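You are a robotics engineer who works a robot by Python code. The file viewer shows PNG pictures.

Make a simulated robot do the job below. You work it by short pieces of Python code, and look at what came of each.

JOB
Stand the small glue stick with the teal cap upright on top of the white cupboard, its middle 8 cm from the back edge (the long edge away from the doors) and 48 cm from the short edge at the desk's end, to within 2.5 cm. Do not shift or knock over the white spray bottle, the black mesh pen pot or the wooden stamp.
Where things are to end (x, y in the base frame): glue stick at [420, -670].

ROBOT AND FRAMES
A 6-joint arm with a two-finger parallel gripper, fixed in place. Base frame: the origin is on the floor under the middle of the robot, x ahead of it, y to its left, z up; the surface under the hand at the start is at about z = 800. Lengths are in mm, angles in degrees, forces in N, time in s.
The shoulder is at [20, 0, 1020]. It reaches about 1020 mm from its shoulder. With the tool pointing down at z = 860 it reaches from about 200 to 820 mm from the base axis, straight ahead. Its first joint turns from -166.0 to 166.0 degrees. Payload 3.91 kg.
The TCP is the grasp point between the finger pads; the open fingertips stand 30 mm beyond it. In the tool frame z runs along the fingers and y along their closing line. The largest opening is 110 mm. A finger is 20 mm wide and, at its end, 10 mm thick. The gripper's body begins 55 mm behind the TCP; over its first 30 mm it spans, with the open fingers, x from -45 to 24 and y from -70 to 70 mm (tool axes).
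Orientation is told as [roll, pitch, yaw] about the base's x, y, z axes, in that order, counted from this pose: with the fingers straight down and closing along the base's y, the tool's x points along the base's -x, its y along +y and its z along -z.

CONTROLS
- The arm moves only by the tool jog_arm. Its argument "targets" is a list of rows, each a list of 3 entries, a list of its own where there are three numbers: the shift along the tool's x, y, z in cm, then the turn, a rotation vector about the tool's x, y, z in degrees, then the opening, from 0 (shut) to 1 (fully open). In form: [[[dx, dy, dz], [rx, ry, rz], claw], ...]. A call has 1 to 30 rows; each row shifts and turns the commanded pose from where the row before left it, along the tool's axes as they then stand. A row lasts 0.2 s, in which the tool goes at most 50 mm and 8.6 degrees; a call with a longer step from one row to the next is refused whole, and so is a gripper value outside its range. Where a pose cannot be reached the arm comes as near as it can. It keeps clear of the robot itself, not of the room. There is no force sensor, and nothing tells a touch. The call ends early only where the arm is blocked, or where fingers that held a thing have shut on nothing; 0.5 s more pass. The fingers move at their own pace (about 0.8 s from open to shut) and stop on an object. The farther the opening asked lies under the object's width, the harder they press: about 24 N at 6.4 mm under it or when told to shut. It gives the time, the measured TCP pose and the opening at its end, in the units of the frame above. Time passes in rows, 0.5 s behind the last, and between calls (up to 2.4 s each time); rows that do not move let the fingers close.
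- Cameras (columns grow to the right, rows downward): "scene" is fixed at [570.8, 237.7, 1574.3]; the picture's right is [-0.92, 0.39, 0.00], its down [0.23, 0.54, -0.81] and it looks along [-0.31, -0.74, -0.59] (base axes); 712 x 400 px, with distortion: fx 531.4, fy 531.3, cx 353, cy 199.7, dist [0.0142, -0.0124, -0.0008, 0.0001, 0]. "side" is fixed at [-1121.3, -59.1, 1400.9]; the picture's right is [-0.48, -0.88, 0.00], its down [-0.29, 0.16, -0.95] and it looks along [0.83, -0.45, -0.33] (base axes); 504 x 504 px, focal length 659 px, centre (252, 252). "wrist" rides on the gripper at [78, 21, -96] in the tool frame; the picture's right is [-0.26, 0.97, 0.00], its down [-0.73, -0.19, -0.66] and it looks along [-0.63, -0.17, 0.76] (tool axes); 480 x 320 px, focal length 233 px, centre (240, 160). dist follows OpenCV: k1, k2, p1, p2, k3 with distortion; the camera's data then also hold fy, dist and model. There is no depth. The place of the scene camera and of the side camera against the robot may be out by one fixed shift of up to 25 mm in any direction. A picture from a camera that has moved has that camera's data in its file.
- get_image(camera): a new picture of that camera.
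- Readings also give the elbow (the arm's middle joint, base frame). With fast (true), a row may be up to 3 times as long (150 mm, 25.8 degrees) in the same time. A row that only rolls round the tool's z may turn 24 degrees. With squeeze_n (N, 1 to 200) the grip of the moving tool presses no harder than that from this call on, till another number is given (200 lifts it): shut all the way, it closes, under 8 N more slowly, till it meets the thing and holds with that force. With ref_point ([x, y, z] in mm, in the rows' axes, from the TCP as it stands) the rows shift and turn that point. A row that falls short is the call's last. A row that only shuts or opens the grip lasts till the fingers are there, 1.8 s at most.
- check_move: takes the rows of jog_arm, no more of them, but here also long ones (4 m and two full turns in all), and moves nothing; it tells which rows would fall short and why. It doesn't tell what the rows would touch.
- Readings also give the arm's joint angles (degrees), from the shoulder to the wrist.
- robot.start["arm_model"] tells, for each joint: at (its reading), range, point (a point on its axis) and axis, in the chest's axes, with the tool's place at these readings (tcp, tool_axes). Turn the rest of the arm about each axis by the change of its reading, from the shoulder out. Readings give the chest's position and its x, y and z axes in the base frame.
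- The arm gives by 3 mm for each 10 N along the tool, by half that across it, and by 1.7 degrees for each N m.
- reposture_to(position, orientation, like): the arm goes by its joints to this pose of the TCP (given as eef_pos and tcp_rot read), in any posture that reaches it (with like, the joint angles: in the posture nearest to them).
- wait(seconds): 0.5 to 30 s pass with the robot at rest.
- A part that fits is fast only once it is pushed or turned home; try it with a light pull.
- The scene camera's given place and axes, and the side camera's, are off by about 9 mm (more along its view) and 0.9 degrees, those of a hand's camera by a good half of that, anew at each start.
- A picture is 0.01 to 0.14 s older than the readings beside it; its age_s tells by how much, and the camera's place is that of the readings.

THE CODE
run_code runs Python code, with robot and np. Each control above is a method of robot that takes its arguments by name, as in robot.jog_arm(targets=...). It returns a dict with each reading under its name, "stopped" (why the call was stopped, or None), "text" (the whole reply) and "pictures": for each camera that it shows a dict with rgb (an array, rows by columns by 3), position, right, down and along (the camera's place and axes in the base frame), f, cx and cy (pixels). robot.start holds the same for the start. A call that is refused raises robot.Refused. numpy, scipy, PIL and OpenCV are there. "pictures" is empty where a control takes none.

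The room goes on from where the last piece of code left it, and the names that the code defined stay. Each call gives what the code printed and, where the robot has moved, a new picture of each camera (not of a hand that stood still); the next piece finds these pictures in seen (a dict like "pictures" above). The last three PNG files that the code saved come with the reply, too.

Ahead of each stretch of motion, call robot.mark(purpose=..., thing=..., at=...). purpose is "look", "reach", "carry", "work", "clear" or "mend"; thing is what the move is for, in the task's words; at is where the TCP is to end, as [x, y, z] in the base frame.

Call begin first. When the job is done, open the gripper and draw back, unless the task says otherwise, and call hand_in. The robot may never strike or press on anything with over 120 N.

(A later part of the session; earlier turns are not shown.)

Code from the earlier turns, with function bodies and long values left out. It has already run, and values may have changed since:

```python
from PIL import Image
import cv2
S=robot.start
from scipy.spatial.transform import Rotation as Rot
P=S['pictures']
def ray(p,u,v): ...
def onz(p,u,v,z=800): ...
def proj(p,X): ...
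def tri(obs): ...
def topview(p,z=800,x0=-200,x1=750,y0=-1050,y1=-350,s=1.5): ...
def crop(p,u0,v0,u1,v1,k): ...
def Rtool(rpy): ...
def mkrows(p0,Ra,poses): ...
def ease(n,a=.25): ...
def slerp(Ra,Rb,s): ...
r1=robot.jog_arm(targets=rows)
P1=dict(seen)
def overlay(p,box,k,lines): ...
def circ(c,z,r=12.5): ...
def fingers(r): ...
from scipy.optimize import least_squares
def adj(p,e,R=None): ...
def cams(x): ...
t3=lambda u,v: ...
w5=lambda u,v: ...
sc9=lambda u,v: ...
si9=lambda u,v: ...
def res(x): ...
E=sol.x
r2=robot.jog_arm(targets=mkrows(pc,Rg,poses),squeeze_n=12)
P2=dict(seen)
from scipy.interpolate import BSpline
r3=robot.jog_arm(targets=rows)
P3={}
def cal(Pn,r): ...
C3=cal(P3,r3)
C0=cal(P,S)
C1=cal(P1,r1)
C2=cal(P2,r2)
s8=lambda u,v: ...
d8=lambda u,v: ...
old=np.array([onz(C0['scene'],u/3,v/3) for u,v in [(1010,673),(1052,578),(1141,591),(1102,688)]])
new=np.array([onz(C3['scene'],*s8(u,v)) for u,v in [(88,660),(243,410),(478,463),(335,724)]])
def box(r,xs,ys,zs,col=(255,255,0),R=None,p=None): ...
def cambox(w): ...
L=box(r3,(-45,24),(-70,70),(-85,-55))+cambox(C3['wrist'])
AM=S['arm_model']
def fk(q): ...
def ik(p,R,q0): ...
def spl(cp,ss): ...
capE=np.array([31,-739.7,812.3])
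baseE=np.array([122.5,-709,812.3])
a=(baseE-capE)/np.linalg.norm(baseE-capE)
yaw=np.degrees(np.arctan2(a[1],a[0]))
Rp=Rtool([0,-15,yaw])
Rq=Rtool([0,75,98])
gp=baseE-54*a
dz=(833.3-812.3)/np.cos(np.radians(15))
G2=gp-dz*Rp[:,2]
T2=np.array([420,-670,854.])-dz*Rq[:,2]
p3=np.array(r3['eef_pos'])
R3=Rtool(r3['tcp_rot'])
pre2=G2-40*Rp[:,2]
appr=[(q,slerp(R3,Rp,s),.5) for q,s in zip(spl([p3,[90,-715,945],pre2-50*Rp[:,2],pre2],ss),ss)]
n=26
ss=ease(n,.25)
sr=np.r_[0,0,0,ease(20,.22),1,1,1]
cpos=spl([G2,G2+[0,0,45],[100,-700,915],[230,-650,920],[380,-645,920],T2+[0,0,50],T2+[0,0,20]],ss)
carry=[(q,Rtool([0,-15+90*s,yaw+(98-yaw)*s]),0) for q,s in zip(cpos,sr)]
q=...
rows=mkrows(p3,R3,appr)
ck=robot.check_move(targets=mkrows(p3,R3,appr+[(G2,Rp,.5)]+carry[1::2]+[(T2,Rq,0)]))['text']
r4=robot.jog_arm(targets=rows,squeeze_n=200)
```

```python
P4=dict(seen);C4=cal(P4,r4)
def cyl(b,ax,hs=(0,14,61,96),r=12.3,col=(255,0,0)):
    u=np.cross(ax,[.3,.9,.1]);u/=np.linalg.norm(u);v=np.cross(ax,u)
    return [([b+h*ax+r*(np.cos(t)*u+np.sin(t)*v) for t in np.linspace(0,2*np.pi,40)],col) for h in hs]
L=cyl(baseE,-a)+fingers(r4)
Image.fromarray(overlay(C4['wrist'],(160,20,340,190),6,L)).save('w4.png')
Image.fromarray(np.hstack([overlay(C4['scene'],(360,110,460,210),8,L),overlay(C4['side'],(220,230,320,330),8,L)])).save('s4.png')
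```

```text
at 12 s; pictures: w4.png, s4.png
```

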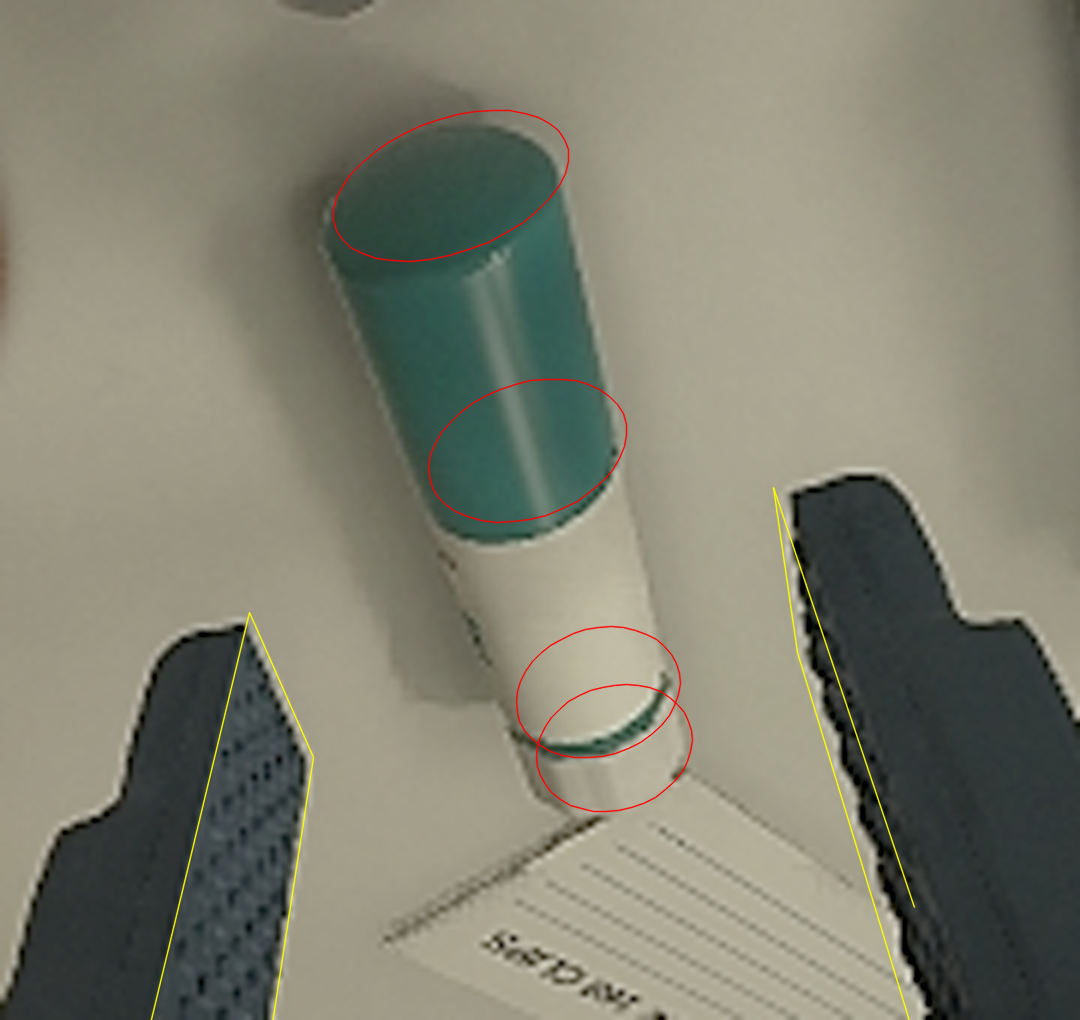

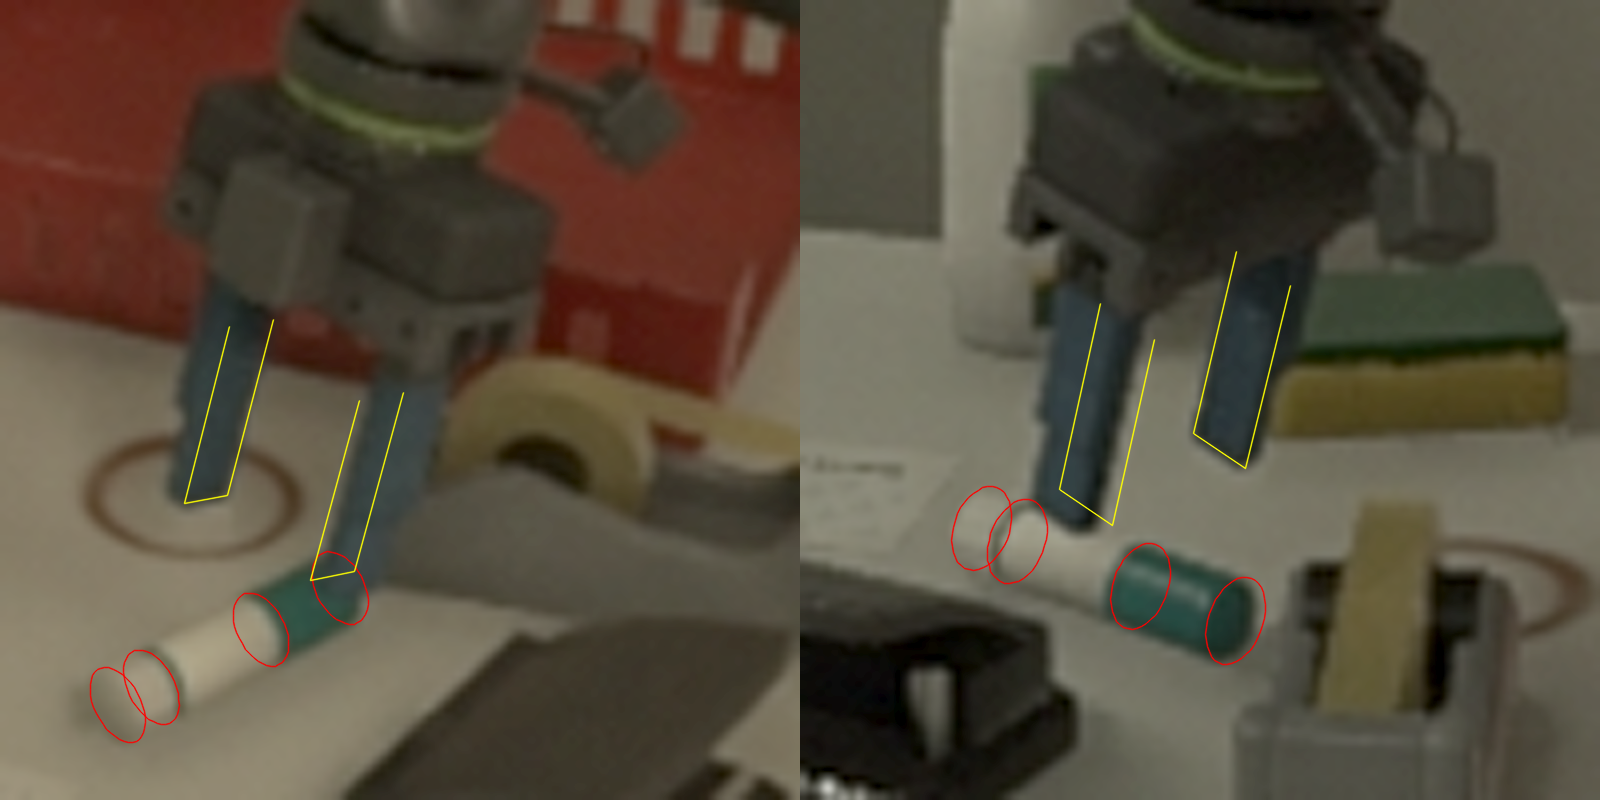

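```python
lat=np.array([-a[1],a[0],0]); G2b=G2+3*a-0.8*lat
pc=.7*np.array(r4['eef_pos'])+.3*pre2
robot.mark(purpose="mend",thing="small glue stick with the teal cap",at=G2b.tolist())
poses=[(pc+(G2b-pc)*s,Rp,g) for s,g in zip(ease(5,.35),[.5,.46,.42,.42,.42])]+[(G2b,Rp,0.)]
r5=robot.jog_arm(targets=mkrows(pc,Rp,poses)); print(G2b,r5['text'],r5['stopped'])
```

```text
[  69.1 -727.8  833.3] t: 14.5
eef_pos: [69.5, -725.0, 833.1]
tcp_rot: [0.0, -14.9, 18.4]
finger_gap: 23.5
joint angles: [90.1, 68.5, 0.0, 42.4, 14.7, 74.5, -113.3]
elbow: [21.9, -382.1, 1203.0]
joints allow a turn about the tool's z of: [280.0, -60.0]
chest position: [-0.5, -0.4, 1019.2]
chest axes: [[1.0, 0.0, 0.0], [0.0, 1.0, 0.0], [0.0, 0.0, 1.0]] None
at 15 s; pictures: scene, wrist, side
```

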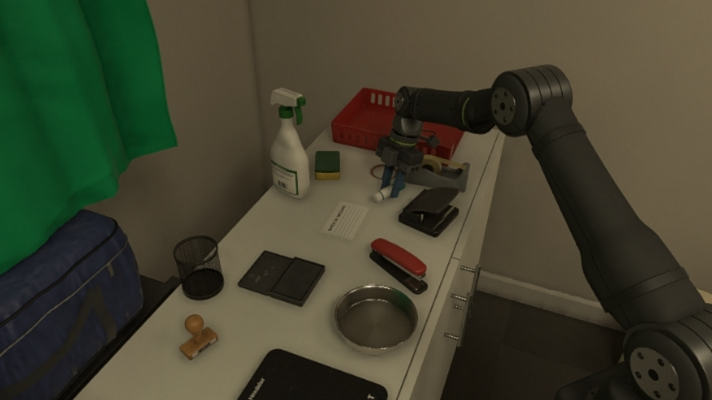

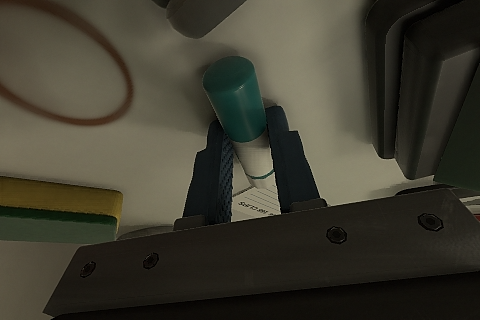

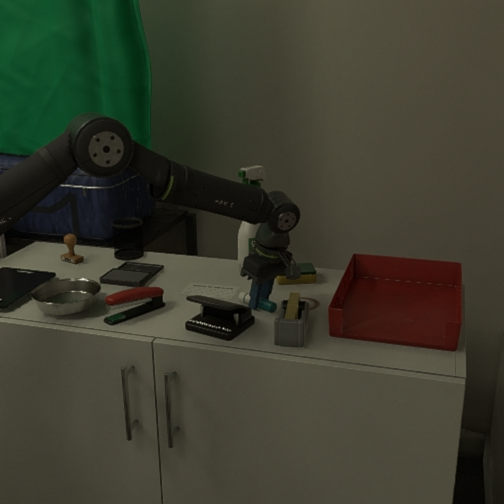

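```python
P5=dict(seen);C5=cal(P5,r5)
R5=Rtool(r5['tcp_rot']);p5=np.array(r5['eef_pos'])
bt=R5.T@(baseE+1.5*a-p5); print(bt); bt[1]=0; at_=R5.T@(-a); at_[1]=0
L=cyl(p5+R5@bt,R5@at_)+fingers(r5)
Image.fromarray(overlay(C5['wrist'],(160,40,340,210),6,L)).save('w5.png')
Image.fromarray(np.hstack([overlay(C5['scene'],(360,150,430,220),11,L),overlay(C5['side'],(225,255,295,325),11,L)])).save('s5.png')
```

```text
[-49.6  -1.5  34.7]
at 15 s; pictures: w5.png, s5.png
```

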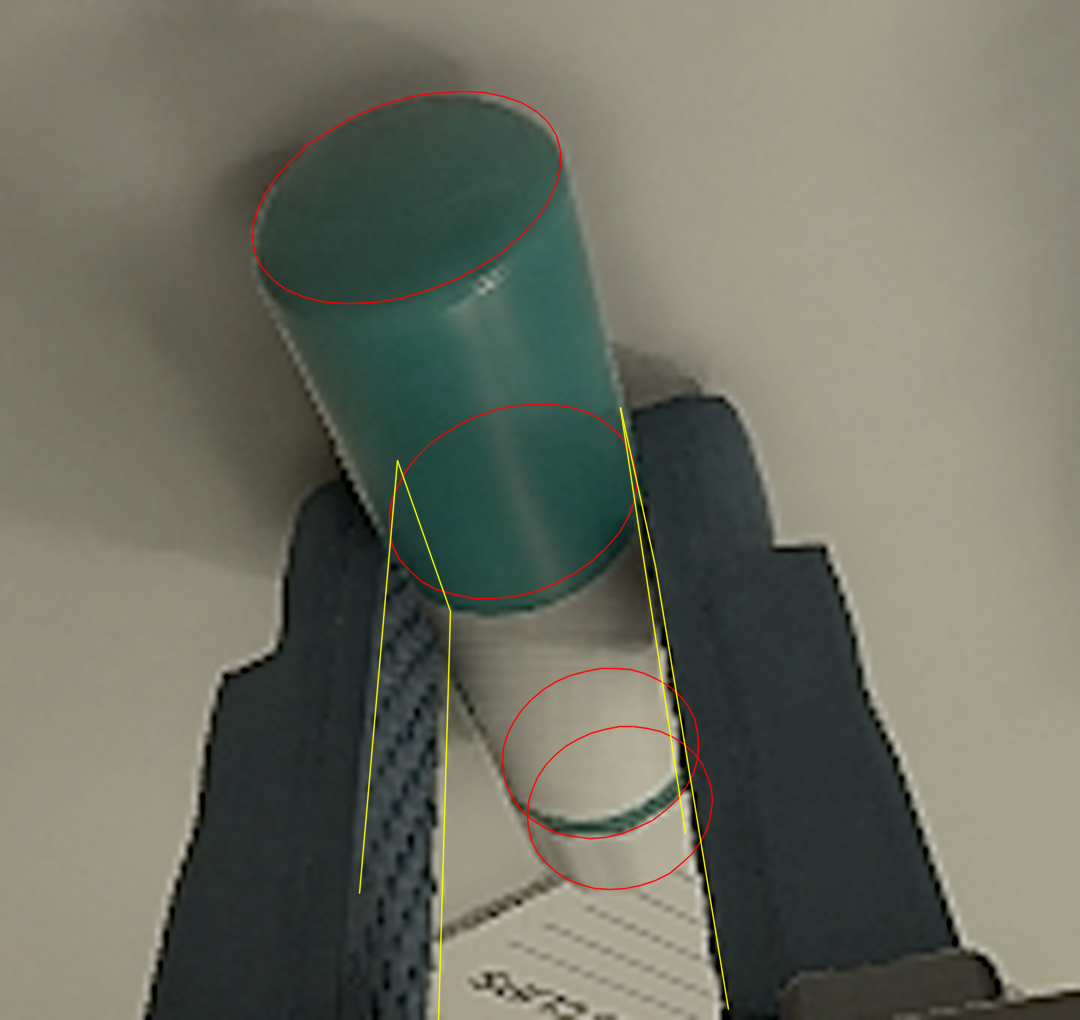

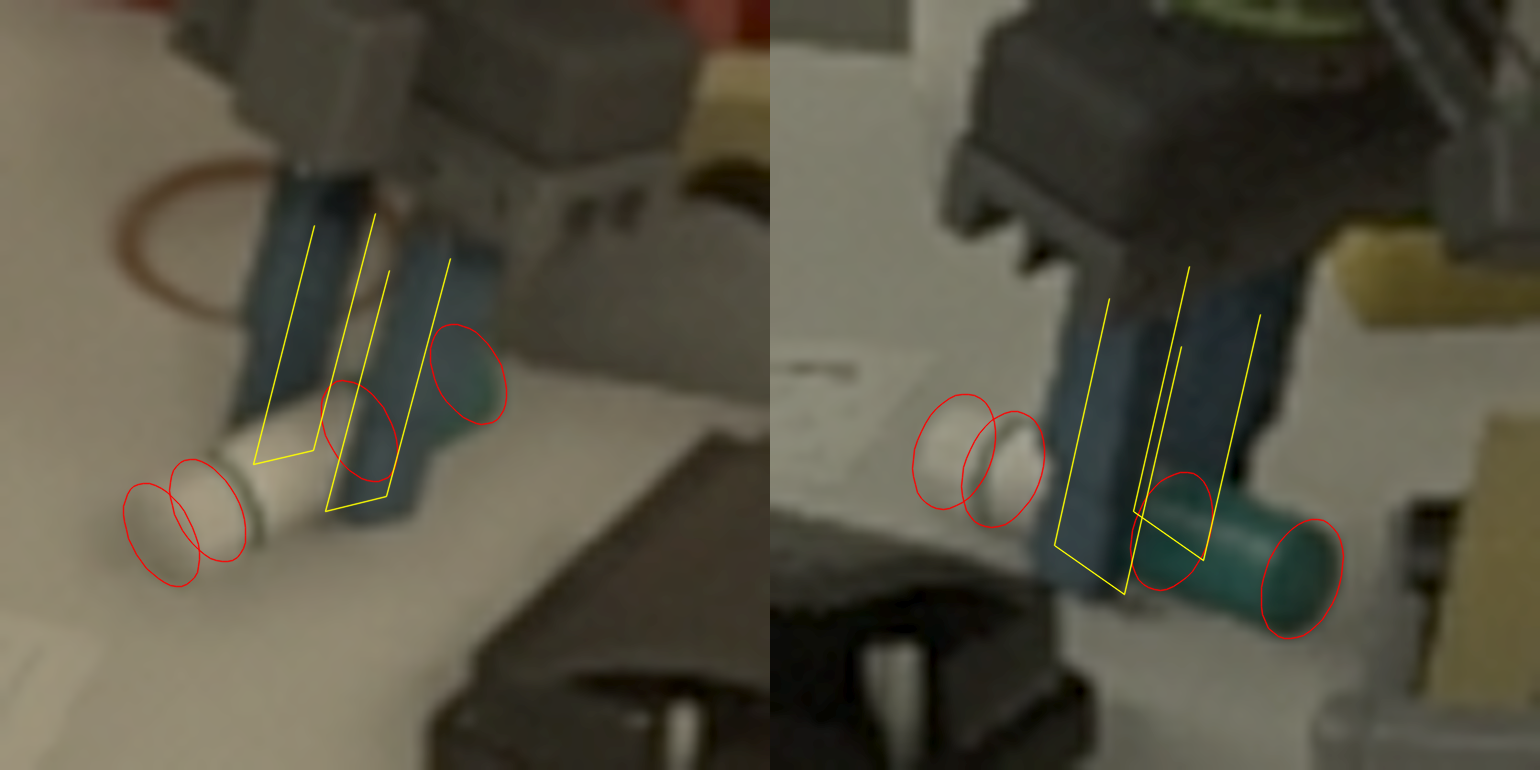

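```python
T2=np.array([420,-670,800.])-Rq@bt
pc=.6*p5+.4*G2b; H2=T2+[0,0,15]
n=28; ss=ease(n,.25); sr=np.r_[0,0,0,ease(22,.22),1,1,1]
cpos=spl([pc,pc+[0,0,45],[100,-697,910],[230,-645,912],[380,-645,912],T2+[0,0,45],H2],ss)
carry=[(q,Rtool([0,-15+90*s,yaw+(98-yaw)*s]),0) for q,s in zip(cpos,sr)]
print(T2,[round((q+R@bt)[2]) for q,R,_ in carry])
rows=mkrows(pc,Rp,carry)
ck=robot.check_move(targets=rows)['text']; print(ck); assert 'every row is in reach' in ck
robot.mark(purpose="carry",thing="small glue stick with the teal cap",at=T2.tolist())
r6=robot.jog_arm(targets=rows); print(r6['text'],r6['stopped'])
```

```text
[ 417.1 -649.5  856.9] [814, 818, 826, 835, 846, 857, 865, 868, 868, 866, 864, 862, 859, 857, 855, 853, 852, 851, 851, 850, 850, 849, 845, 837, 828, 821, 816, 815]
every row is in reach
t: 20.4
eef_pos: [417.0, -650.0, 871.6]
tcp_rot: [-0.6, 74.9, 97.6]
finger_gap: 23.5
joint angles: [50.9, 60.7, 0.0, 79.4, -133.3, 43.0, -28.7]
elbow: [242.4, -270.0, 1252.8]
joints allow a turn about the tool's z of: [200.0, -140.0]
chest position: [-0.5, -0.4, 1019.2]
chest axes: [[1.0, 0.0, 0.0], [0.0, 1.0, 0.0], [0.0, 0.0, 1.0]] None
at 20 s; pictures: scene, wrist, side
```

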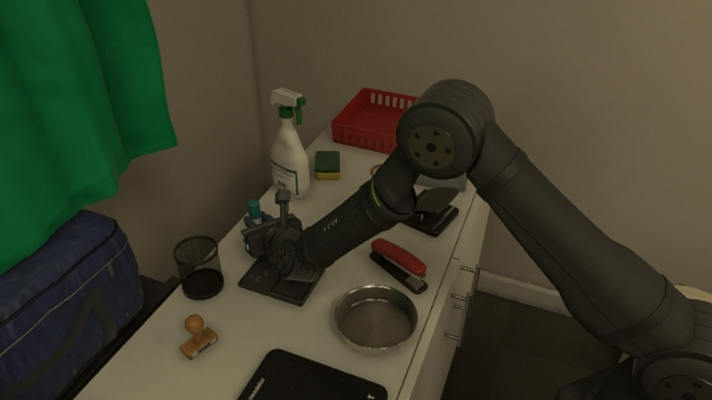

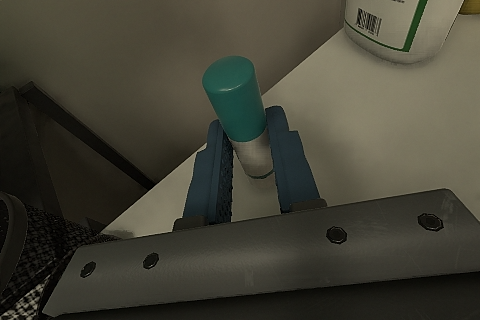

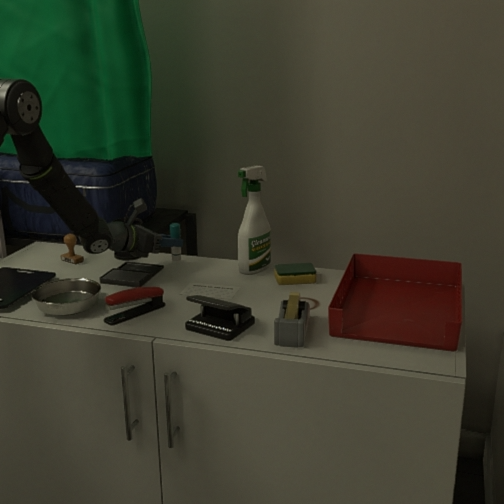

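```python
P6=dict(seen);C6=cal(P6,r6)
R6=Rtool(r6['tcp_rot']);p6=np.array(r6['eef_pos'])
print(p6+R6@bt,np.degrees(R6@at_))
L=cyl(p6+R6@bt,R6@at_)+fingers(r6)
Image.fromarray(overlay(C6['wrist'],(160,40,340,210),6,L)).save('w6.png')
L=cyl(p6+R6@bt,R6@at_,hs=(0,96))
Image.fromarray(np.hstack([overlay(C6['scene'],(220,185,290,255),11,L),overlay(C6['side'],(125,210,195,280),11,L)])).save('s6.png')
e=[onz(C6['wrist'],u,v) for u,v in[(101,232),(343,28)]];d=(e[1]-e[0])/np.linalg.norm(e[1]-e[0])
print(e,np.cross(d,np.array([420,-670,800])-e[0]))
k0=onz(C0['side'],*t3(108,726));print(k0,(np.array([420,-670,800])-k0)@d)
```

```text
[ 420.1 -670.4  814.7] [-0.1 -0.2 57.3]
[array([ 567.3, -629.9,  800. ]), array([ 327.1, -872.4,  800. ])] [  0.    0.  -76.4]
[ 799.4 -383.   800. ] 470.8451713267141
at 20 s; pictures: w6.png, s6.png
```

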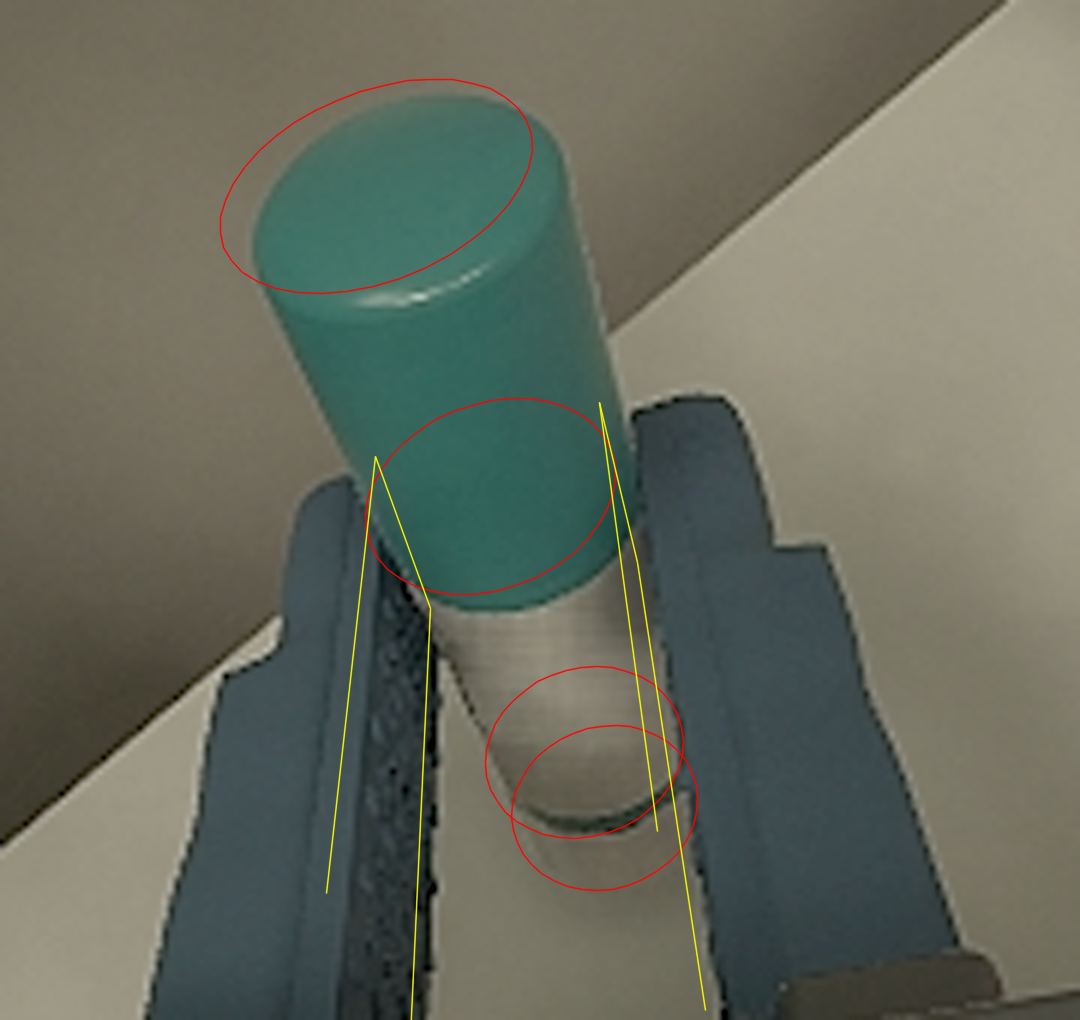

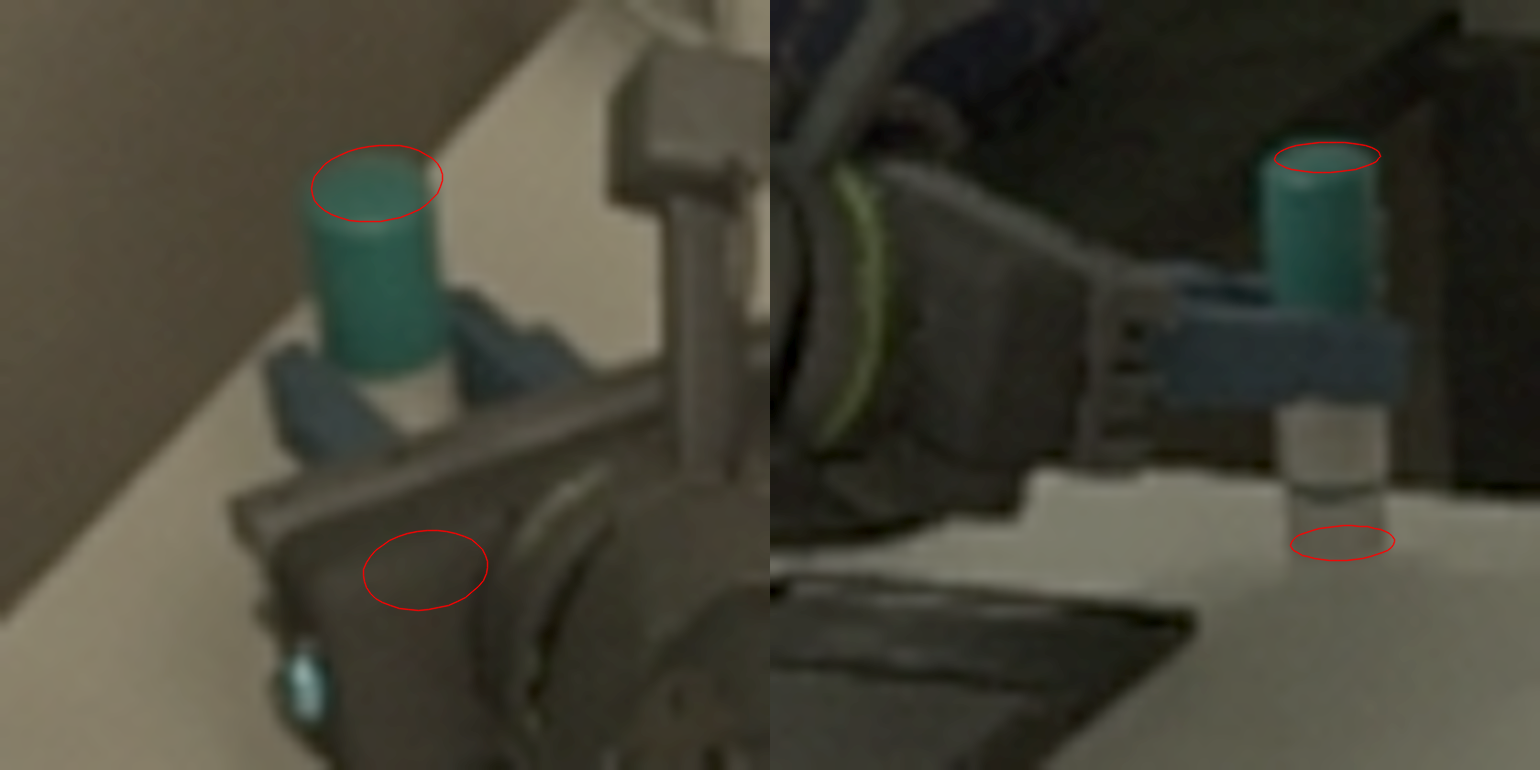

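```python
T3=H2+[-3,-.5,-15.5]
robot.mark(purpose="carry",thing="small glue stick with the teal cap",at=T3.tolist())
poses=[(H2+np.array(d),Rq,0) for d in ([-1.5,-.2,-3.5],[-3,-.5,-8.5],[-3,-.5,-12],[-3,-.5,-14.2],[-3,-.5,-15.5])]
r7=robot.jog_arm(targets=mkrows(H2,Rq,poses)); print(r7['text'],r7['stopped'])
P7={c:robot.get_image(camera=c)['pictures'][c] for c in ('scene','side','wrist')}
Image.fromarray(np.hstack([crop(P7['wrist'],160,40,340,216,5),crop(P7['side'],125,205,195,285,11)])).save('w7.png')
```

```text
t: 21.7
eef_pos: [414.0, -651.8, 855.6]
tcp_rot: [-0.5, 74.9, 97.7]
finger_gap: 23.5
joint angles: [51.2, 62.3, 0.0, 79.2, -134.7, 43.9, -27.2]
elbow: [242.1, -281.1, 1242.4]
joints allow a turn about the tool's z of: [200.0, -140.0]
chest position: [-0.5, -0.4, 1019.2]
chest axes: [[1.0, 0.0, 0.0], [0.0, 1.0, 0.0], [0.0, 0.0, 1.0]] None
at 22 s; pictures: scene, wrist, side, w7.png
```

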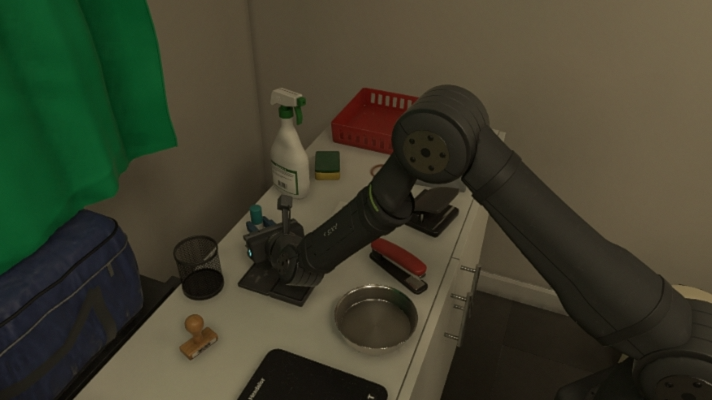

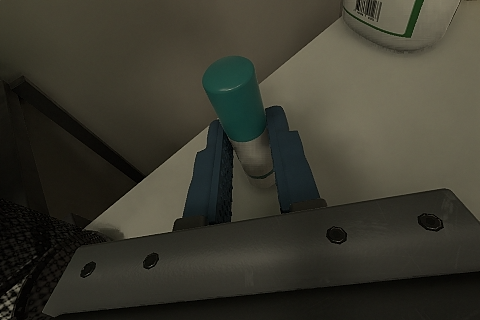

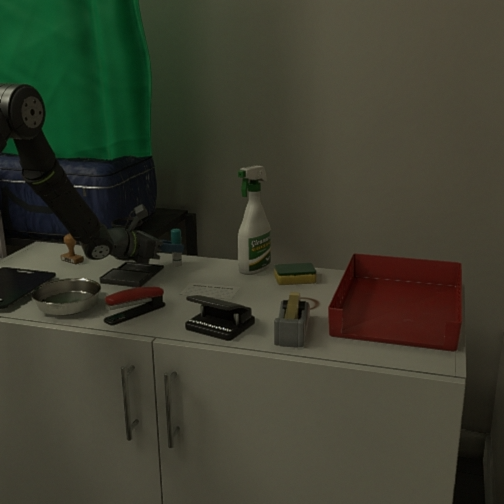

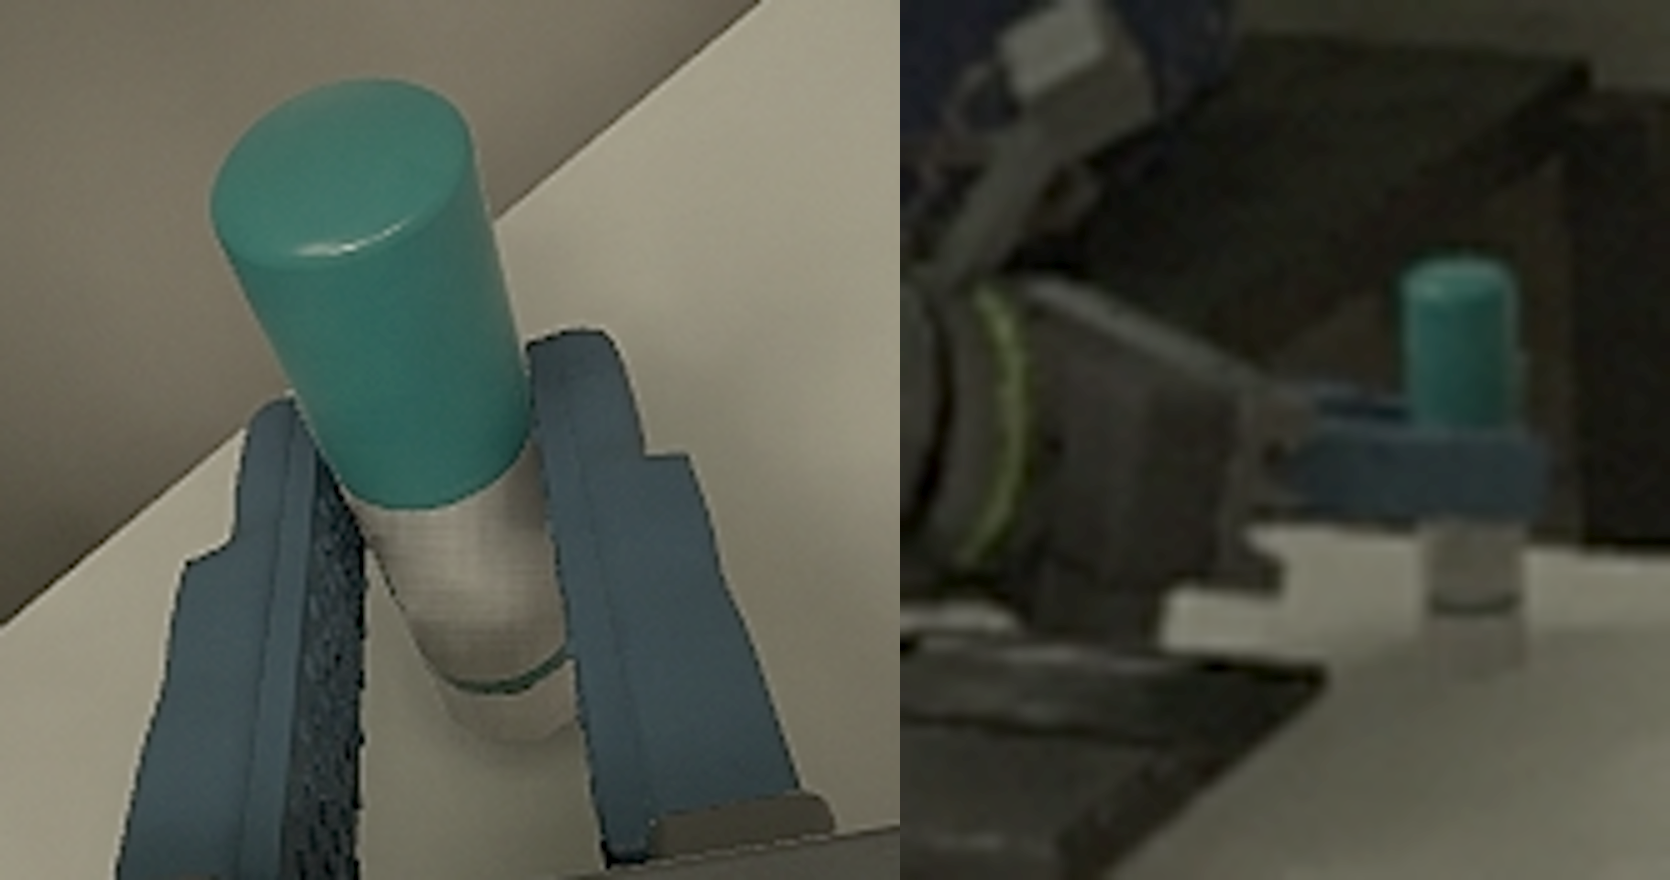

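```python
def rect(p,X,Y,z=800.5):
    pts=np.stack([X,Y,np.full_like(X,z)],-1)-p['position']
    w=pts@p['along'];x=pts@p['right']/w;y=pts@p['down']/w
    u=p['cx']+p['f']*x-.5;v=p['cy']+p['f']*y-.5
    g=p['rgb'].astype(np.float32).mean(2);g=np.log(g+5);g=cv2.GaussianBlur(g,(0,0),.6)-cv2.GaussianBlur(g,(0,0),3)
    return cv2.remap(g,u.astype(np.float32),v.astype(np.float32),cv2.INTER_CUBIC)
c_old=old.mean(0)[:2]; U,V=np.meshgrid(np.arange(-70,71,1.),np.arange(-44,45,1.))
def patch(p,c,th):
    t=np.radians(th);return rect(p,c[0]+U*np.cos(t)-V*np.sin(t),c[1]+U*np.sin(t)+V*np.cos(t))
ref=patch(C0['scene'],c_old,52.5)
from scipy.optimize import minimize
def cardshift(p,x0):
    s=minimize(lambda x:-np.corrcoef(patch(p,c_old+x[:2],52.5+x[2]).ravel(),ref.ravel())[0,1],x0,method='Nelder-Mead',options=dict(initial_simplex=np.array(x0)+np.vstack([np.zeros(3),2*np.eye(3)])))
    return s.x,round(float(np.linalg.norm(s.x[:2])),1),round(-s.fun,2)
for Cn in (C3,C4,C5): print(cardshift(Cn['scene'],[42.7,22.8,-4.5]))
print(c_old)
print('cap top',*tri([(C0['scene'],256,210.3),(C0['side'],125+(1458-900)/11,205+272/11)]))
```

```text
(array([42.8, 23. , -3.6]), 48.6, np.float64(0.96))
(array([42.8, 23. , -3.6]), 48.6, np.float64(0.96))
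(array([42.8, 23. , -3.6]), 48.6, np.float64(0.96))
[ 170.5 -693.4]
cap top [ 419.5 -668.1  893.5] [3.3, 3.3]
at 22 s; pictures: none, as the robot has not moved
```

```python
B1=T3-55*Rq[:,2]+[0,0,20]
robot.mark(purpose="clear",thing="small glue stick with the teal cap",at=B1.tolist())
poses=[(T3,Rq,.5)]+[(T3+(B1-T3)*s,Rq,.5) for s in ease(5,.35)]
r8=robot.jog_arm(targets=mkrows(T3,Rq,poses)); print(B1,r8['text'],r8['stopped'])
```

```text
[ 406.7 -597.4  890.6] t: 23.8
eef_pos: [407.2, -597.2, 890.1]
tcp_rot: [-0.6, 75.0, 97.7]
finger_gap: 55.5
joint angles: [48.2, 55.1, 0.0, 88.9, -133.0, 46.9, -26.3]
elbow: [237.9, -244.1, 1286.9]
joints allow a turn about the tool's z of: [200.0, -140.0]
chest position: [-0.5, -0.4, 1019.2]
chest axes: [[1.0, 0.0, 0.0], [0.0, 1.0, -0.0001], [0.0, 0.0001, 1.0]] None
at 24 s; pictures: scene, wrist, side
```

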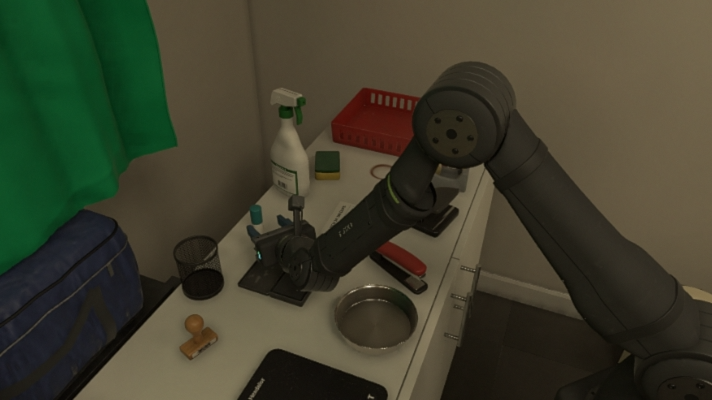

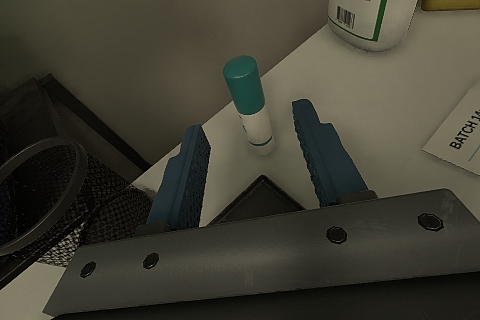

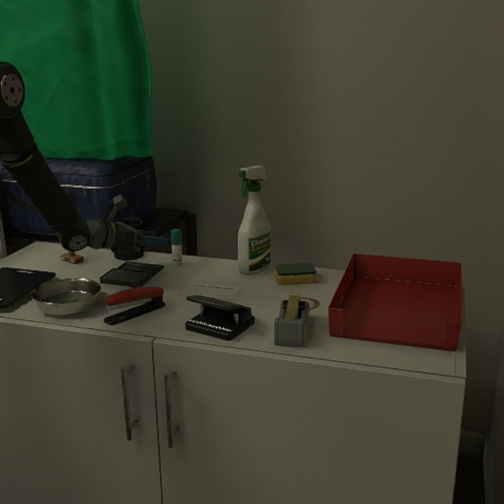

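```python
P8=dict(seen);C8=cal(P8,r8)
print('cap top',*tri([(C8['wrist'],240,67.5),(C8['scene'],256,209.8),(C8['side'],175.7,229.7)]))
Rc=Rtool([0,22,52]); tip=np.array([-10,0,30.])
K1=np.array([213.3,-670.4,799.0])-Rc@tip
n=18; ss=ease(n,.3); sr=np.r_[ease(15,.25),1,1,1]
cpos=spl([B1,[360,-590,905],[270,-630,905],K1+[0,0,50],K1+[0,0,4]],ss)
poses=[(q,Rtool([0,75+(22-75)*s,98+(52-98)*s]),.5 if i<5 else .25) for i,(q,s) in enumerate(zip(cpos,sr))]+[(K1+[0,0,2],Rc,.25),(K1,Rc,.25)]
hand=np.array([[x,y,z] for x in(-45,24) for y in np.linspace(-70,70,15) for z in(-55,-120)]+[[x,y,30] for x in(-10,10) for y in(-40,-27,27,40)]+[[90,21,-96]])
q=np.array(r8['joint angles']);J=[]
for p,R,g in poses: q=ik(p,R,q);J.append(q)
print(np.array(J)[::3])
for nm,c,r in [('nozzle',(265,-778),12),('bottle',(292,-833),48),('pot',(556,-586),45),('glue',(418,-671),13)]:
    cl=min(np.linalg.norm((p+hand@R.T)[:,:2]-c,axis=1).min() for p,R,g in poses)-r; print(nm,round(cl)); assert cl>25
rows=mkrows(B1,Rq,poses)
ck=robot.check_move(targets=rows)['text']; print(ck); assert 'every row is in reach' in ck
robot.mark(purpose="mend",thing="card shifted when the glue stick fell",at=K1.tolist())
r9=robot.jog_arm(targets=rows); print(K1,r9['text'],r9['stopped'])
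```

```text
cap top [ 416.8 -668.2  894. ] [2.9, 3.6, 3.2]
[[  48.2   54.8    0.    88.8 -131.5   46.5  -27.4]
 [  48.7   51.1    0.    88.1 -111.    40.5  -42.3]
 [  53.    47.9    0.    84.4  -77.6   37.4  -68.6]
 [  59.7   48.8    0.    76.7  -47.3   42.1  -91.9]
 [  66.5   53.2    0.    68.   -28.1   49.2 -103.9]
 [  68.3   56.9   -0.    66.1  -25.6   48.5 -104.6]
 [  68.3   57.7   -0.    66.1  -25.9   47.7 -104.1]]
nozzle 53
bottle 74
pot 53
glue 30
every row is in reach
[ 214.5 -668.9  830.6] t: 27.9
eef_pos: [214.4, -668.7, 833.4]
tcp_rot: [0.1, 22.2, 51.8]
finger_gap: 27.3
joint angles: [68.3, 57.6, 0.0, 66.1, -26.2, 47.8, -103.9]
elbow: [143.3, -314.9, 1267.5]
joints allow a turn about the tool's z of: [270.0, -60.0]
chest position: [-0.6, -0.2, 1019.2]
chest axes: [[1.0, 0.0, 0.0001], [0.0, 1.0, -0.0002], [-0.0001, 0.0002, 1.0]] None
at 28 s; pictures: scene, wrist, side
```

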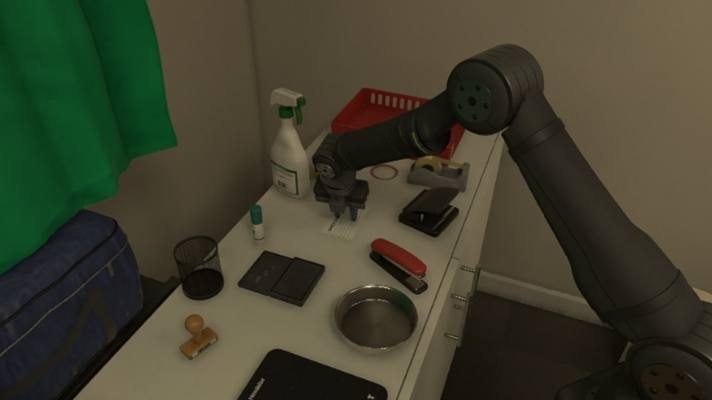

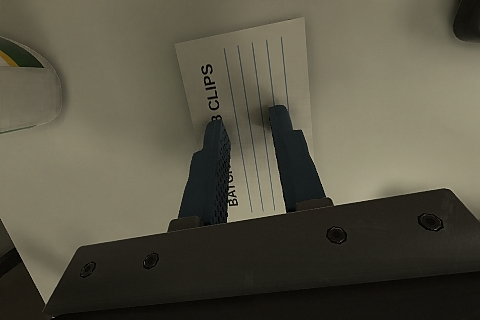

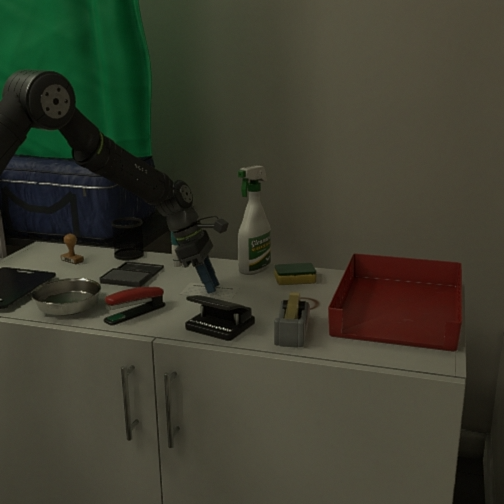

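```python
K2=K1+[-44,-23.6,0.5]; Rc2=Rtool([0,22,55.6])
robot.mark(purpose="mend",thing="card shifted when the glue stick fell",at=K2.tolist())
poses=[(K1+(K2-K1)*[s,s,1],slerp(Rc,Rc2,s),.25) for s in ease(6,.3)]
r10=robot.jog_arm(targets=mkrows(K1,Rc,poses)); print(K2,r10['text'],r10['stopped'])
```

```text
[ 170.5 -692.5  831.1] t: 29.5
eef_pos: [170.2, -693.4, 833.1]
tcp_rot: [-0.2, 22.0, 55.3]
finger_gap: 27.2
joint angles: [72.9, 58.0, 0.0, 65.1, -24.2, 45.3, -112.7]
elbow: [118.1, -324.4, 1269.8]
joints allow a turn about the tool's z of: [280.0, -60.0]
chest position: [-0.5, -0.2, 1019.2]
chest axes: [[1.0, 0.0, 0.0], [0.0, 1.0, -0.0002], [0.0, 0.0002, 1.0]] None
at 30 s; pictures: scene, wrist, side
```

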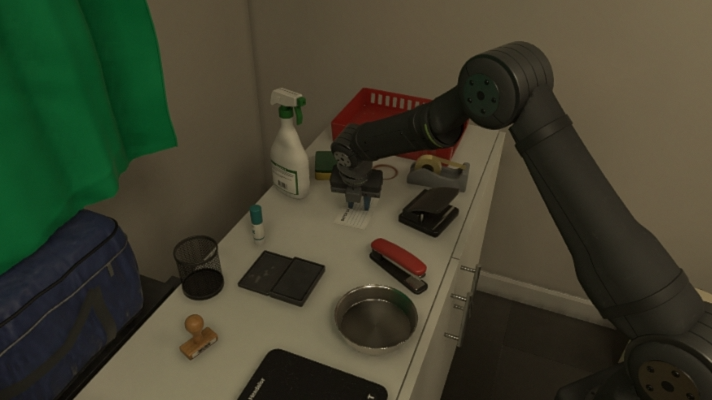

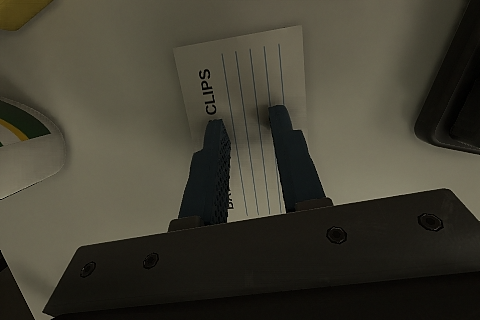

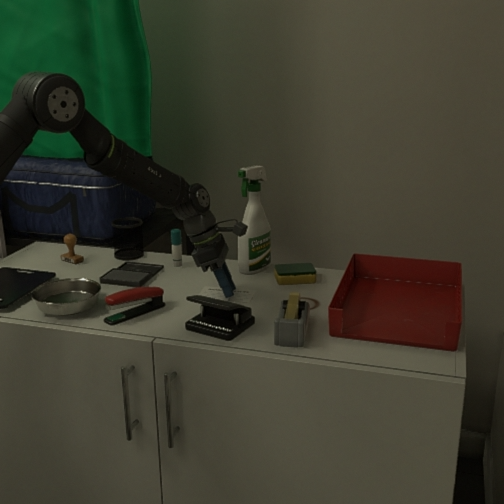

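```python
K3=np.array([140.,-600,1000])
robot.mark(purpose="clear",thing="card and glue stick",at=K3.tolist())
poses=[(q,Rc2,g) for q,g in zip(spl([K2,K2+[0,0,100],K3],ease(9,.35)),[.25,.25,.4,.6,.8,1,1,1,1])]
r11=robot.jog_arm(targets=mkrows(K2,Rc2,poses)); print(r11['text'],r11['stopped'])
PF={c:robot.get_image(camera=c)['pictures'][c] for c in ('scene','side','wrist')};CF=cal(PF,r11)
print('card',cardshift(CF['scene'],[3,3,0]))
gt,rs=tri([(CF['scene'],256,209.8),(CF['side'],175.7,229.7)]);print(gt,rs,'back',np.cross(d,gt-e[0])[2],'short',(gt-k0)@d)
Image.fromarray(np.vstack([crop(P['scene'],140,70,520,400,2),crop(PF['scene'],140,70,520,400,2)])).save('cmp.png')
for nm,(u0,v0,u1,v1) in dict(bottle=(268,86,312,202),pot=(172,233,226,302),stamp=(176,312,220,362),ink=(236,248,327,308),stapler=(368,236,430,296),bowl=(333,283,420,356)).items():
    m=cv2.matchTemplate(PF['scene']['rgb'][v0-5:v1+5,u0-5:u1+5],P['scene']['rgb'][v0:v1,u0:u1],cv2.TM_CCOEFF_NORMED)
    print(nm,np.array(np.unravel_index(m.argmax(),m.shape))-5,round(float(m.max()),3))
```

```text
t: 31.6
eef_pos: [140.7, -600.3, 999.5]
tcp_rot: [0.2, 22.2, 55.5]
finger_gap: 109.8
joint angles: [72.9, 34.2, 0.0, 80.8, -22.0, 53.1, -116.9]
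elbow: [81.5, -204.4, 1386.5]
joints allow a turn about the tool's z of: [290.0, -50.0]
chest position: [-0.5, -0.3, 1019.2]
chest axes: [[1.0, 0.0, 0.0], [0.0, 1.0, -0.0001], [0.0, 0.0001, 1.0]] None
card (array([ 3.1, -0.4, -1.5]), 3.1, np.float64(0.98))
[ 419.3 -668.2  894.1] [2.8, 2.8] back -78.18726861504007 short 470.1142124112801
bottle [0 0] 0.997
pot [0 0] 0.999
stamp [0 0] 0.998
ink [0 0] 0.999
stapler [0 0] 0.999
bowl [0 0] 0.985
at 32 s; pictures: scene, wrist, side, cmp.png
```

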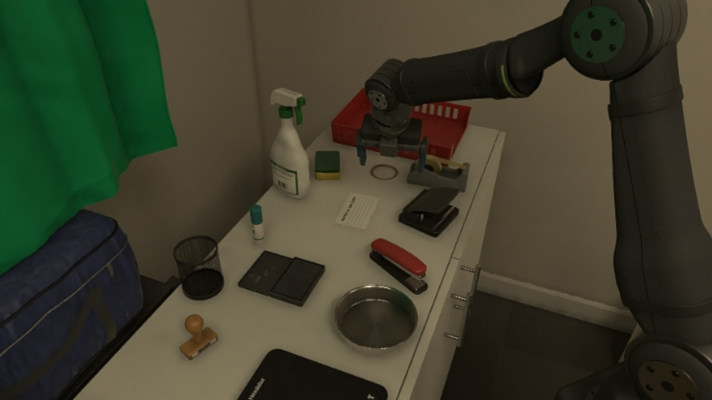

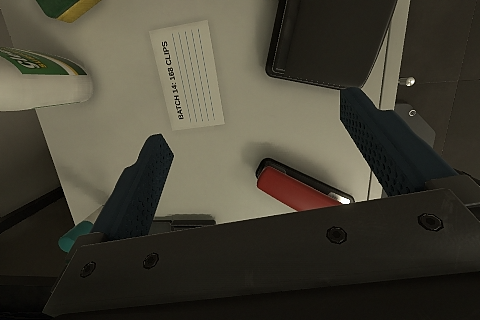

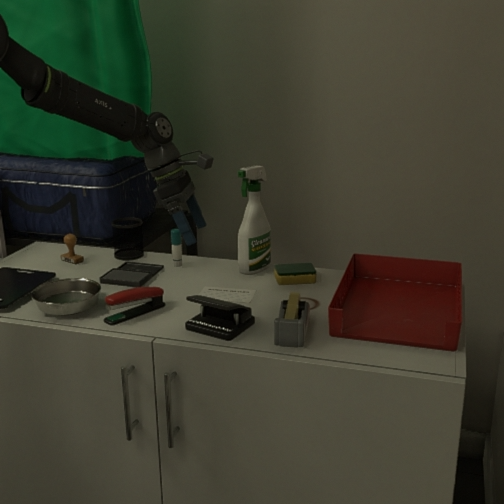

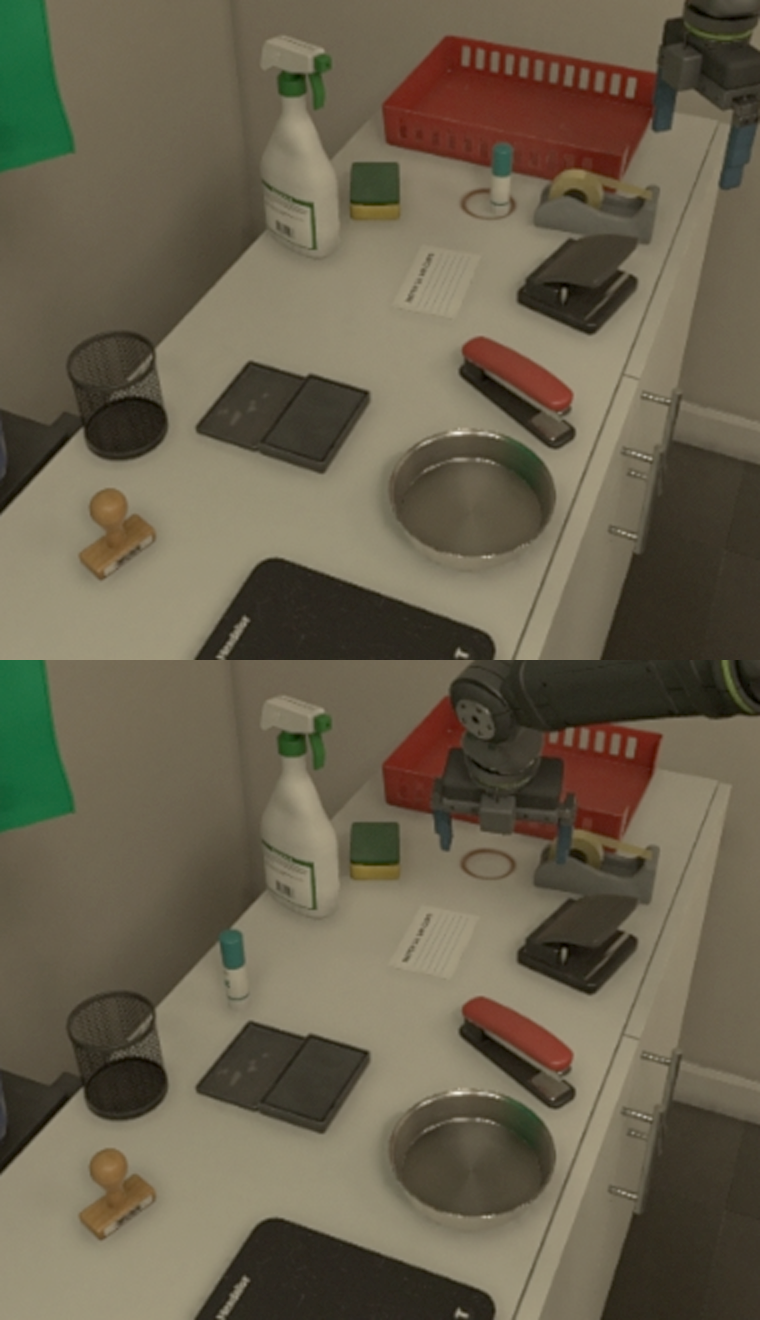

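Request:
hand_in()

```text
Handed in.
```

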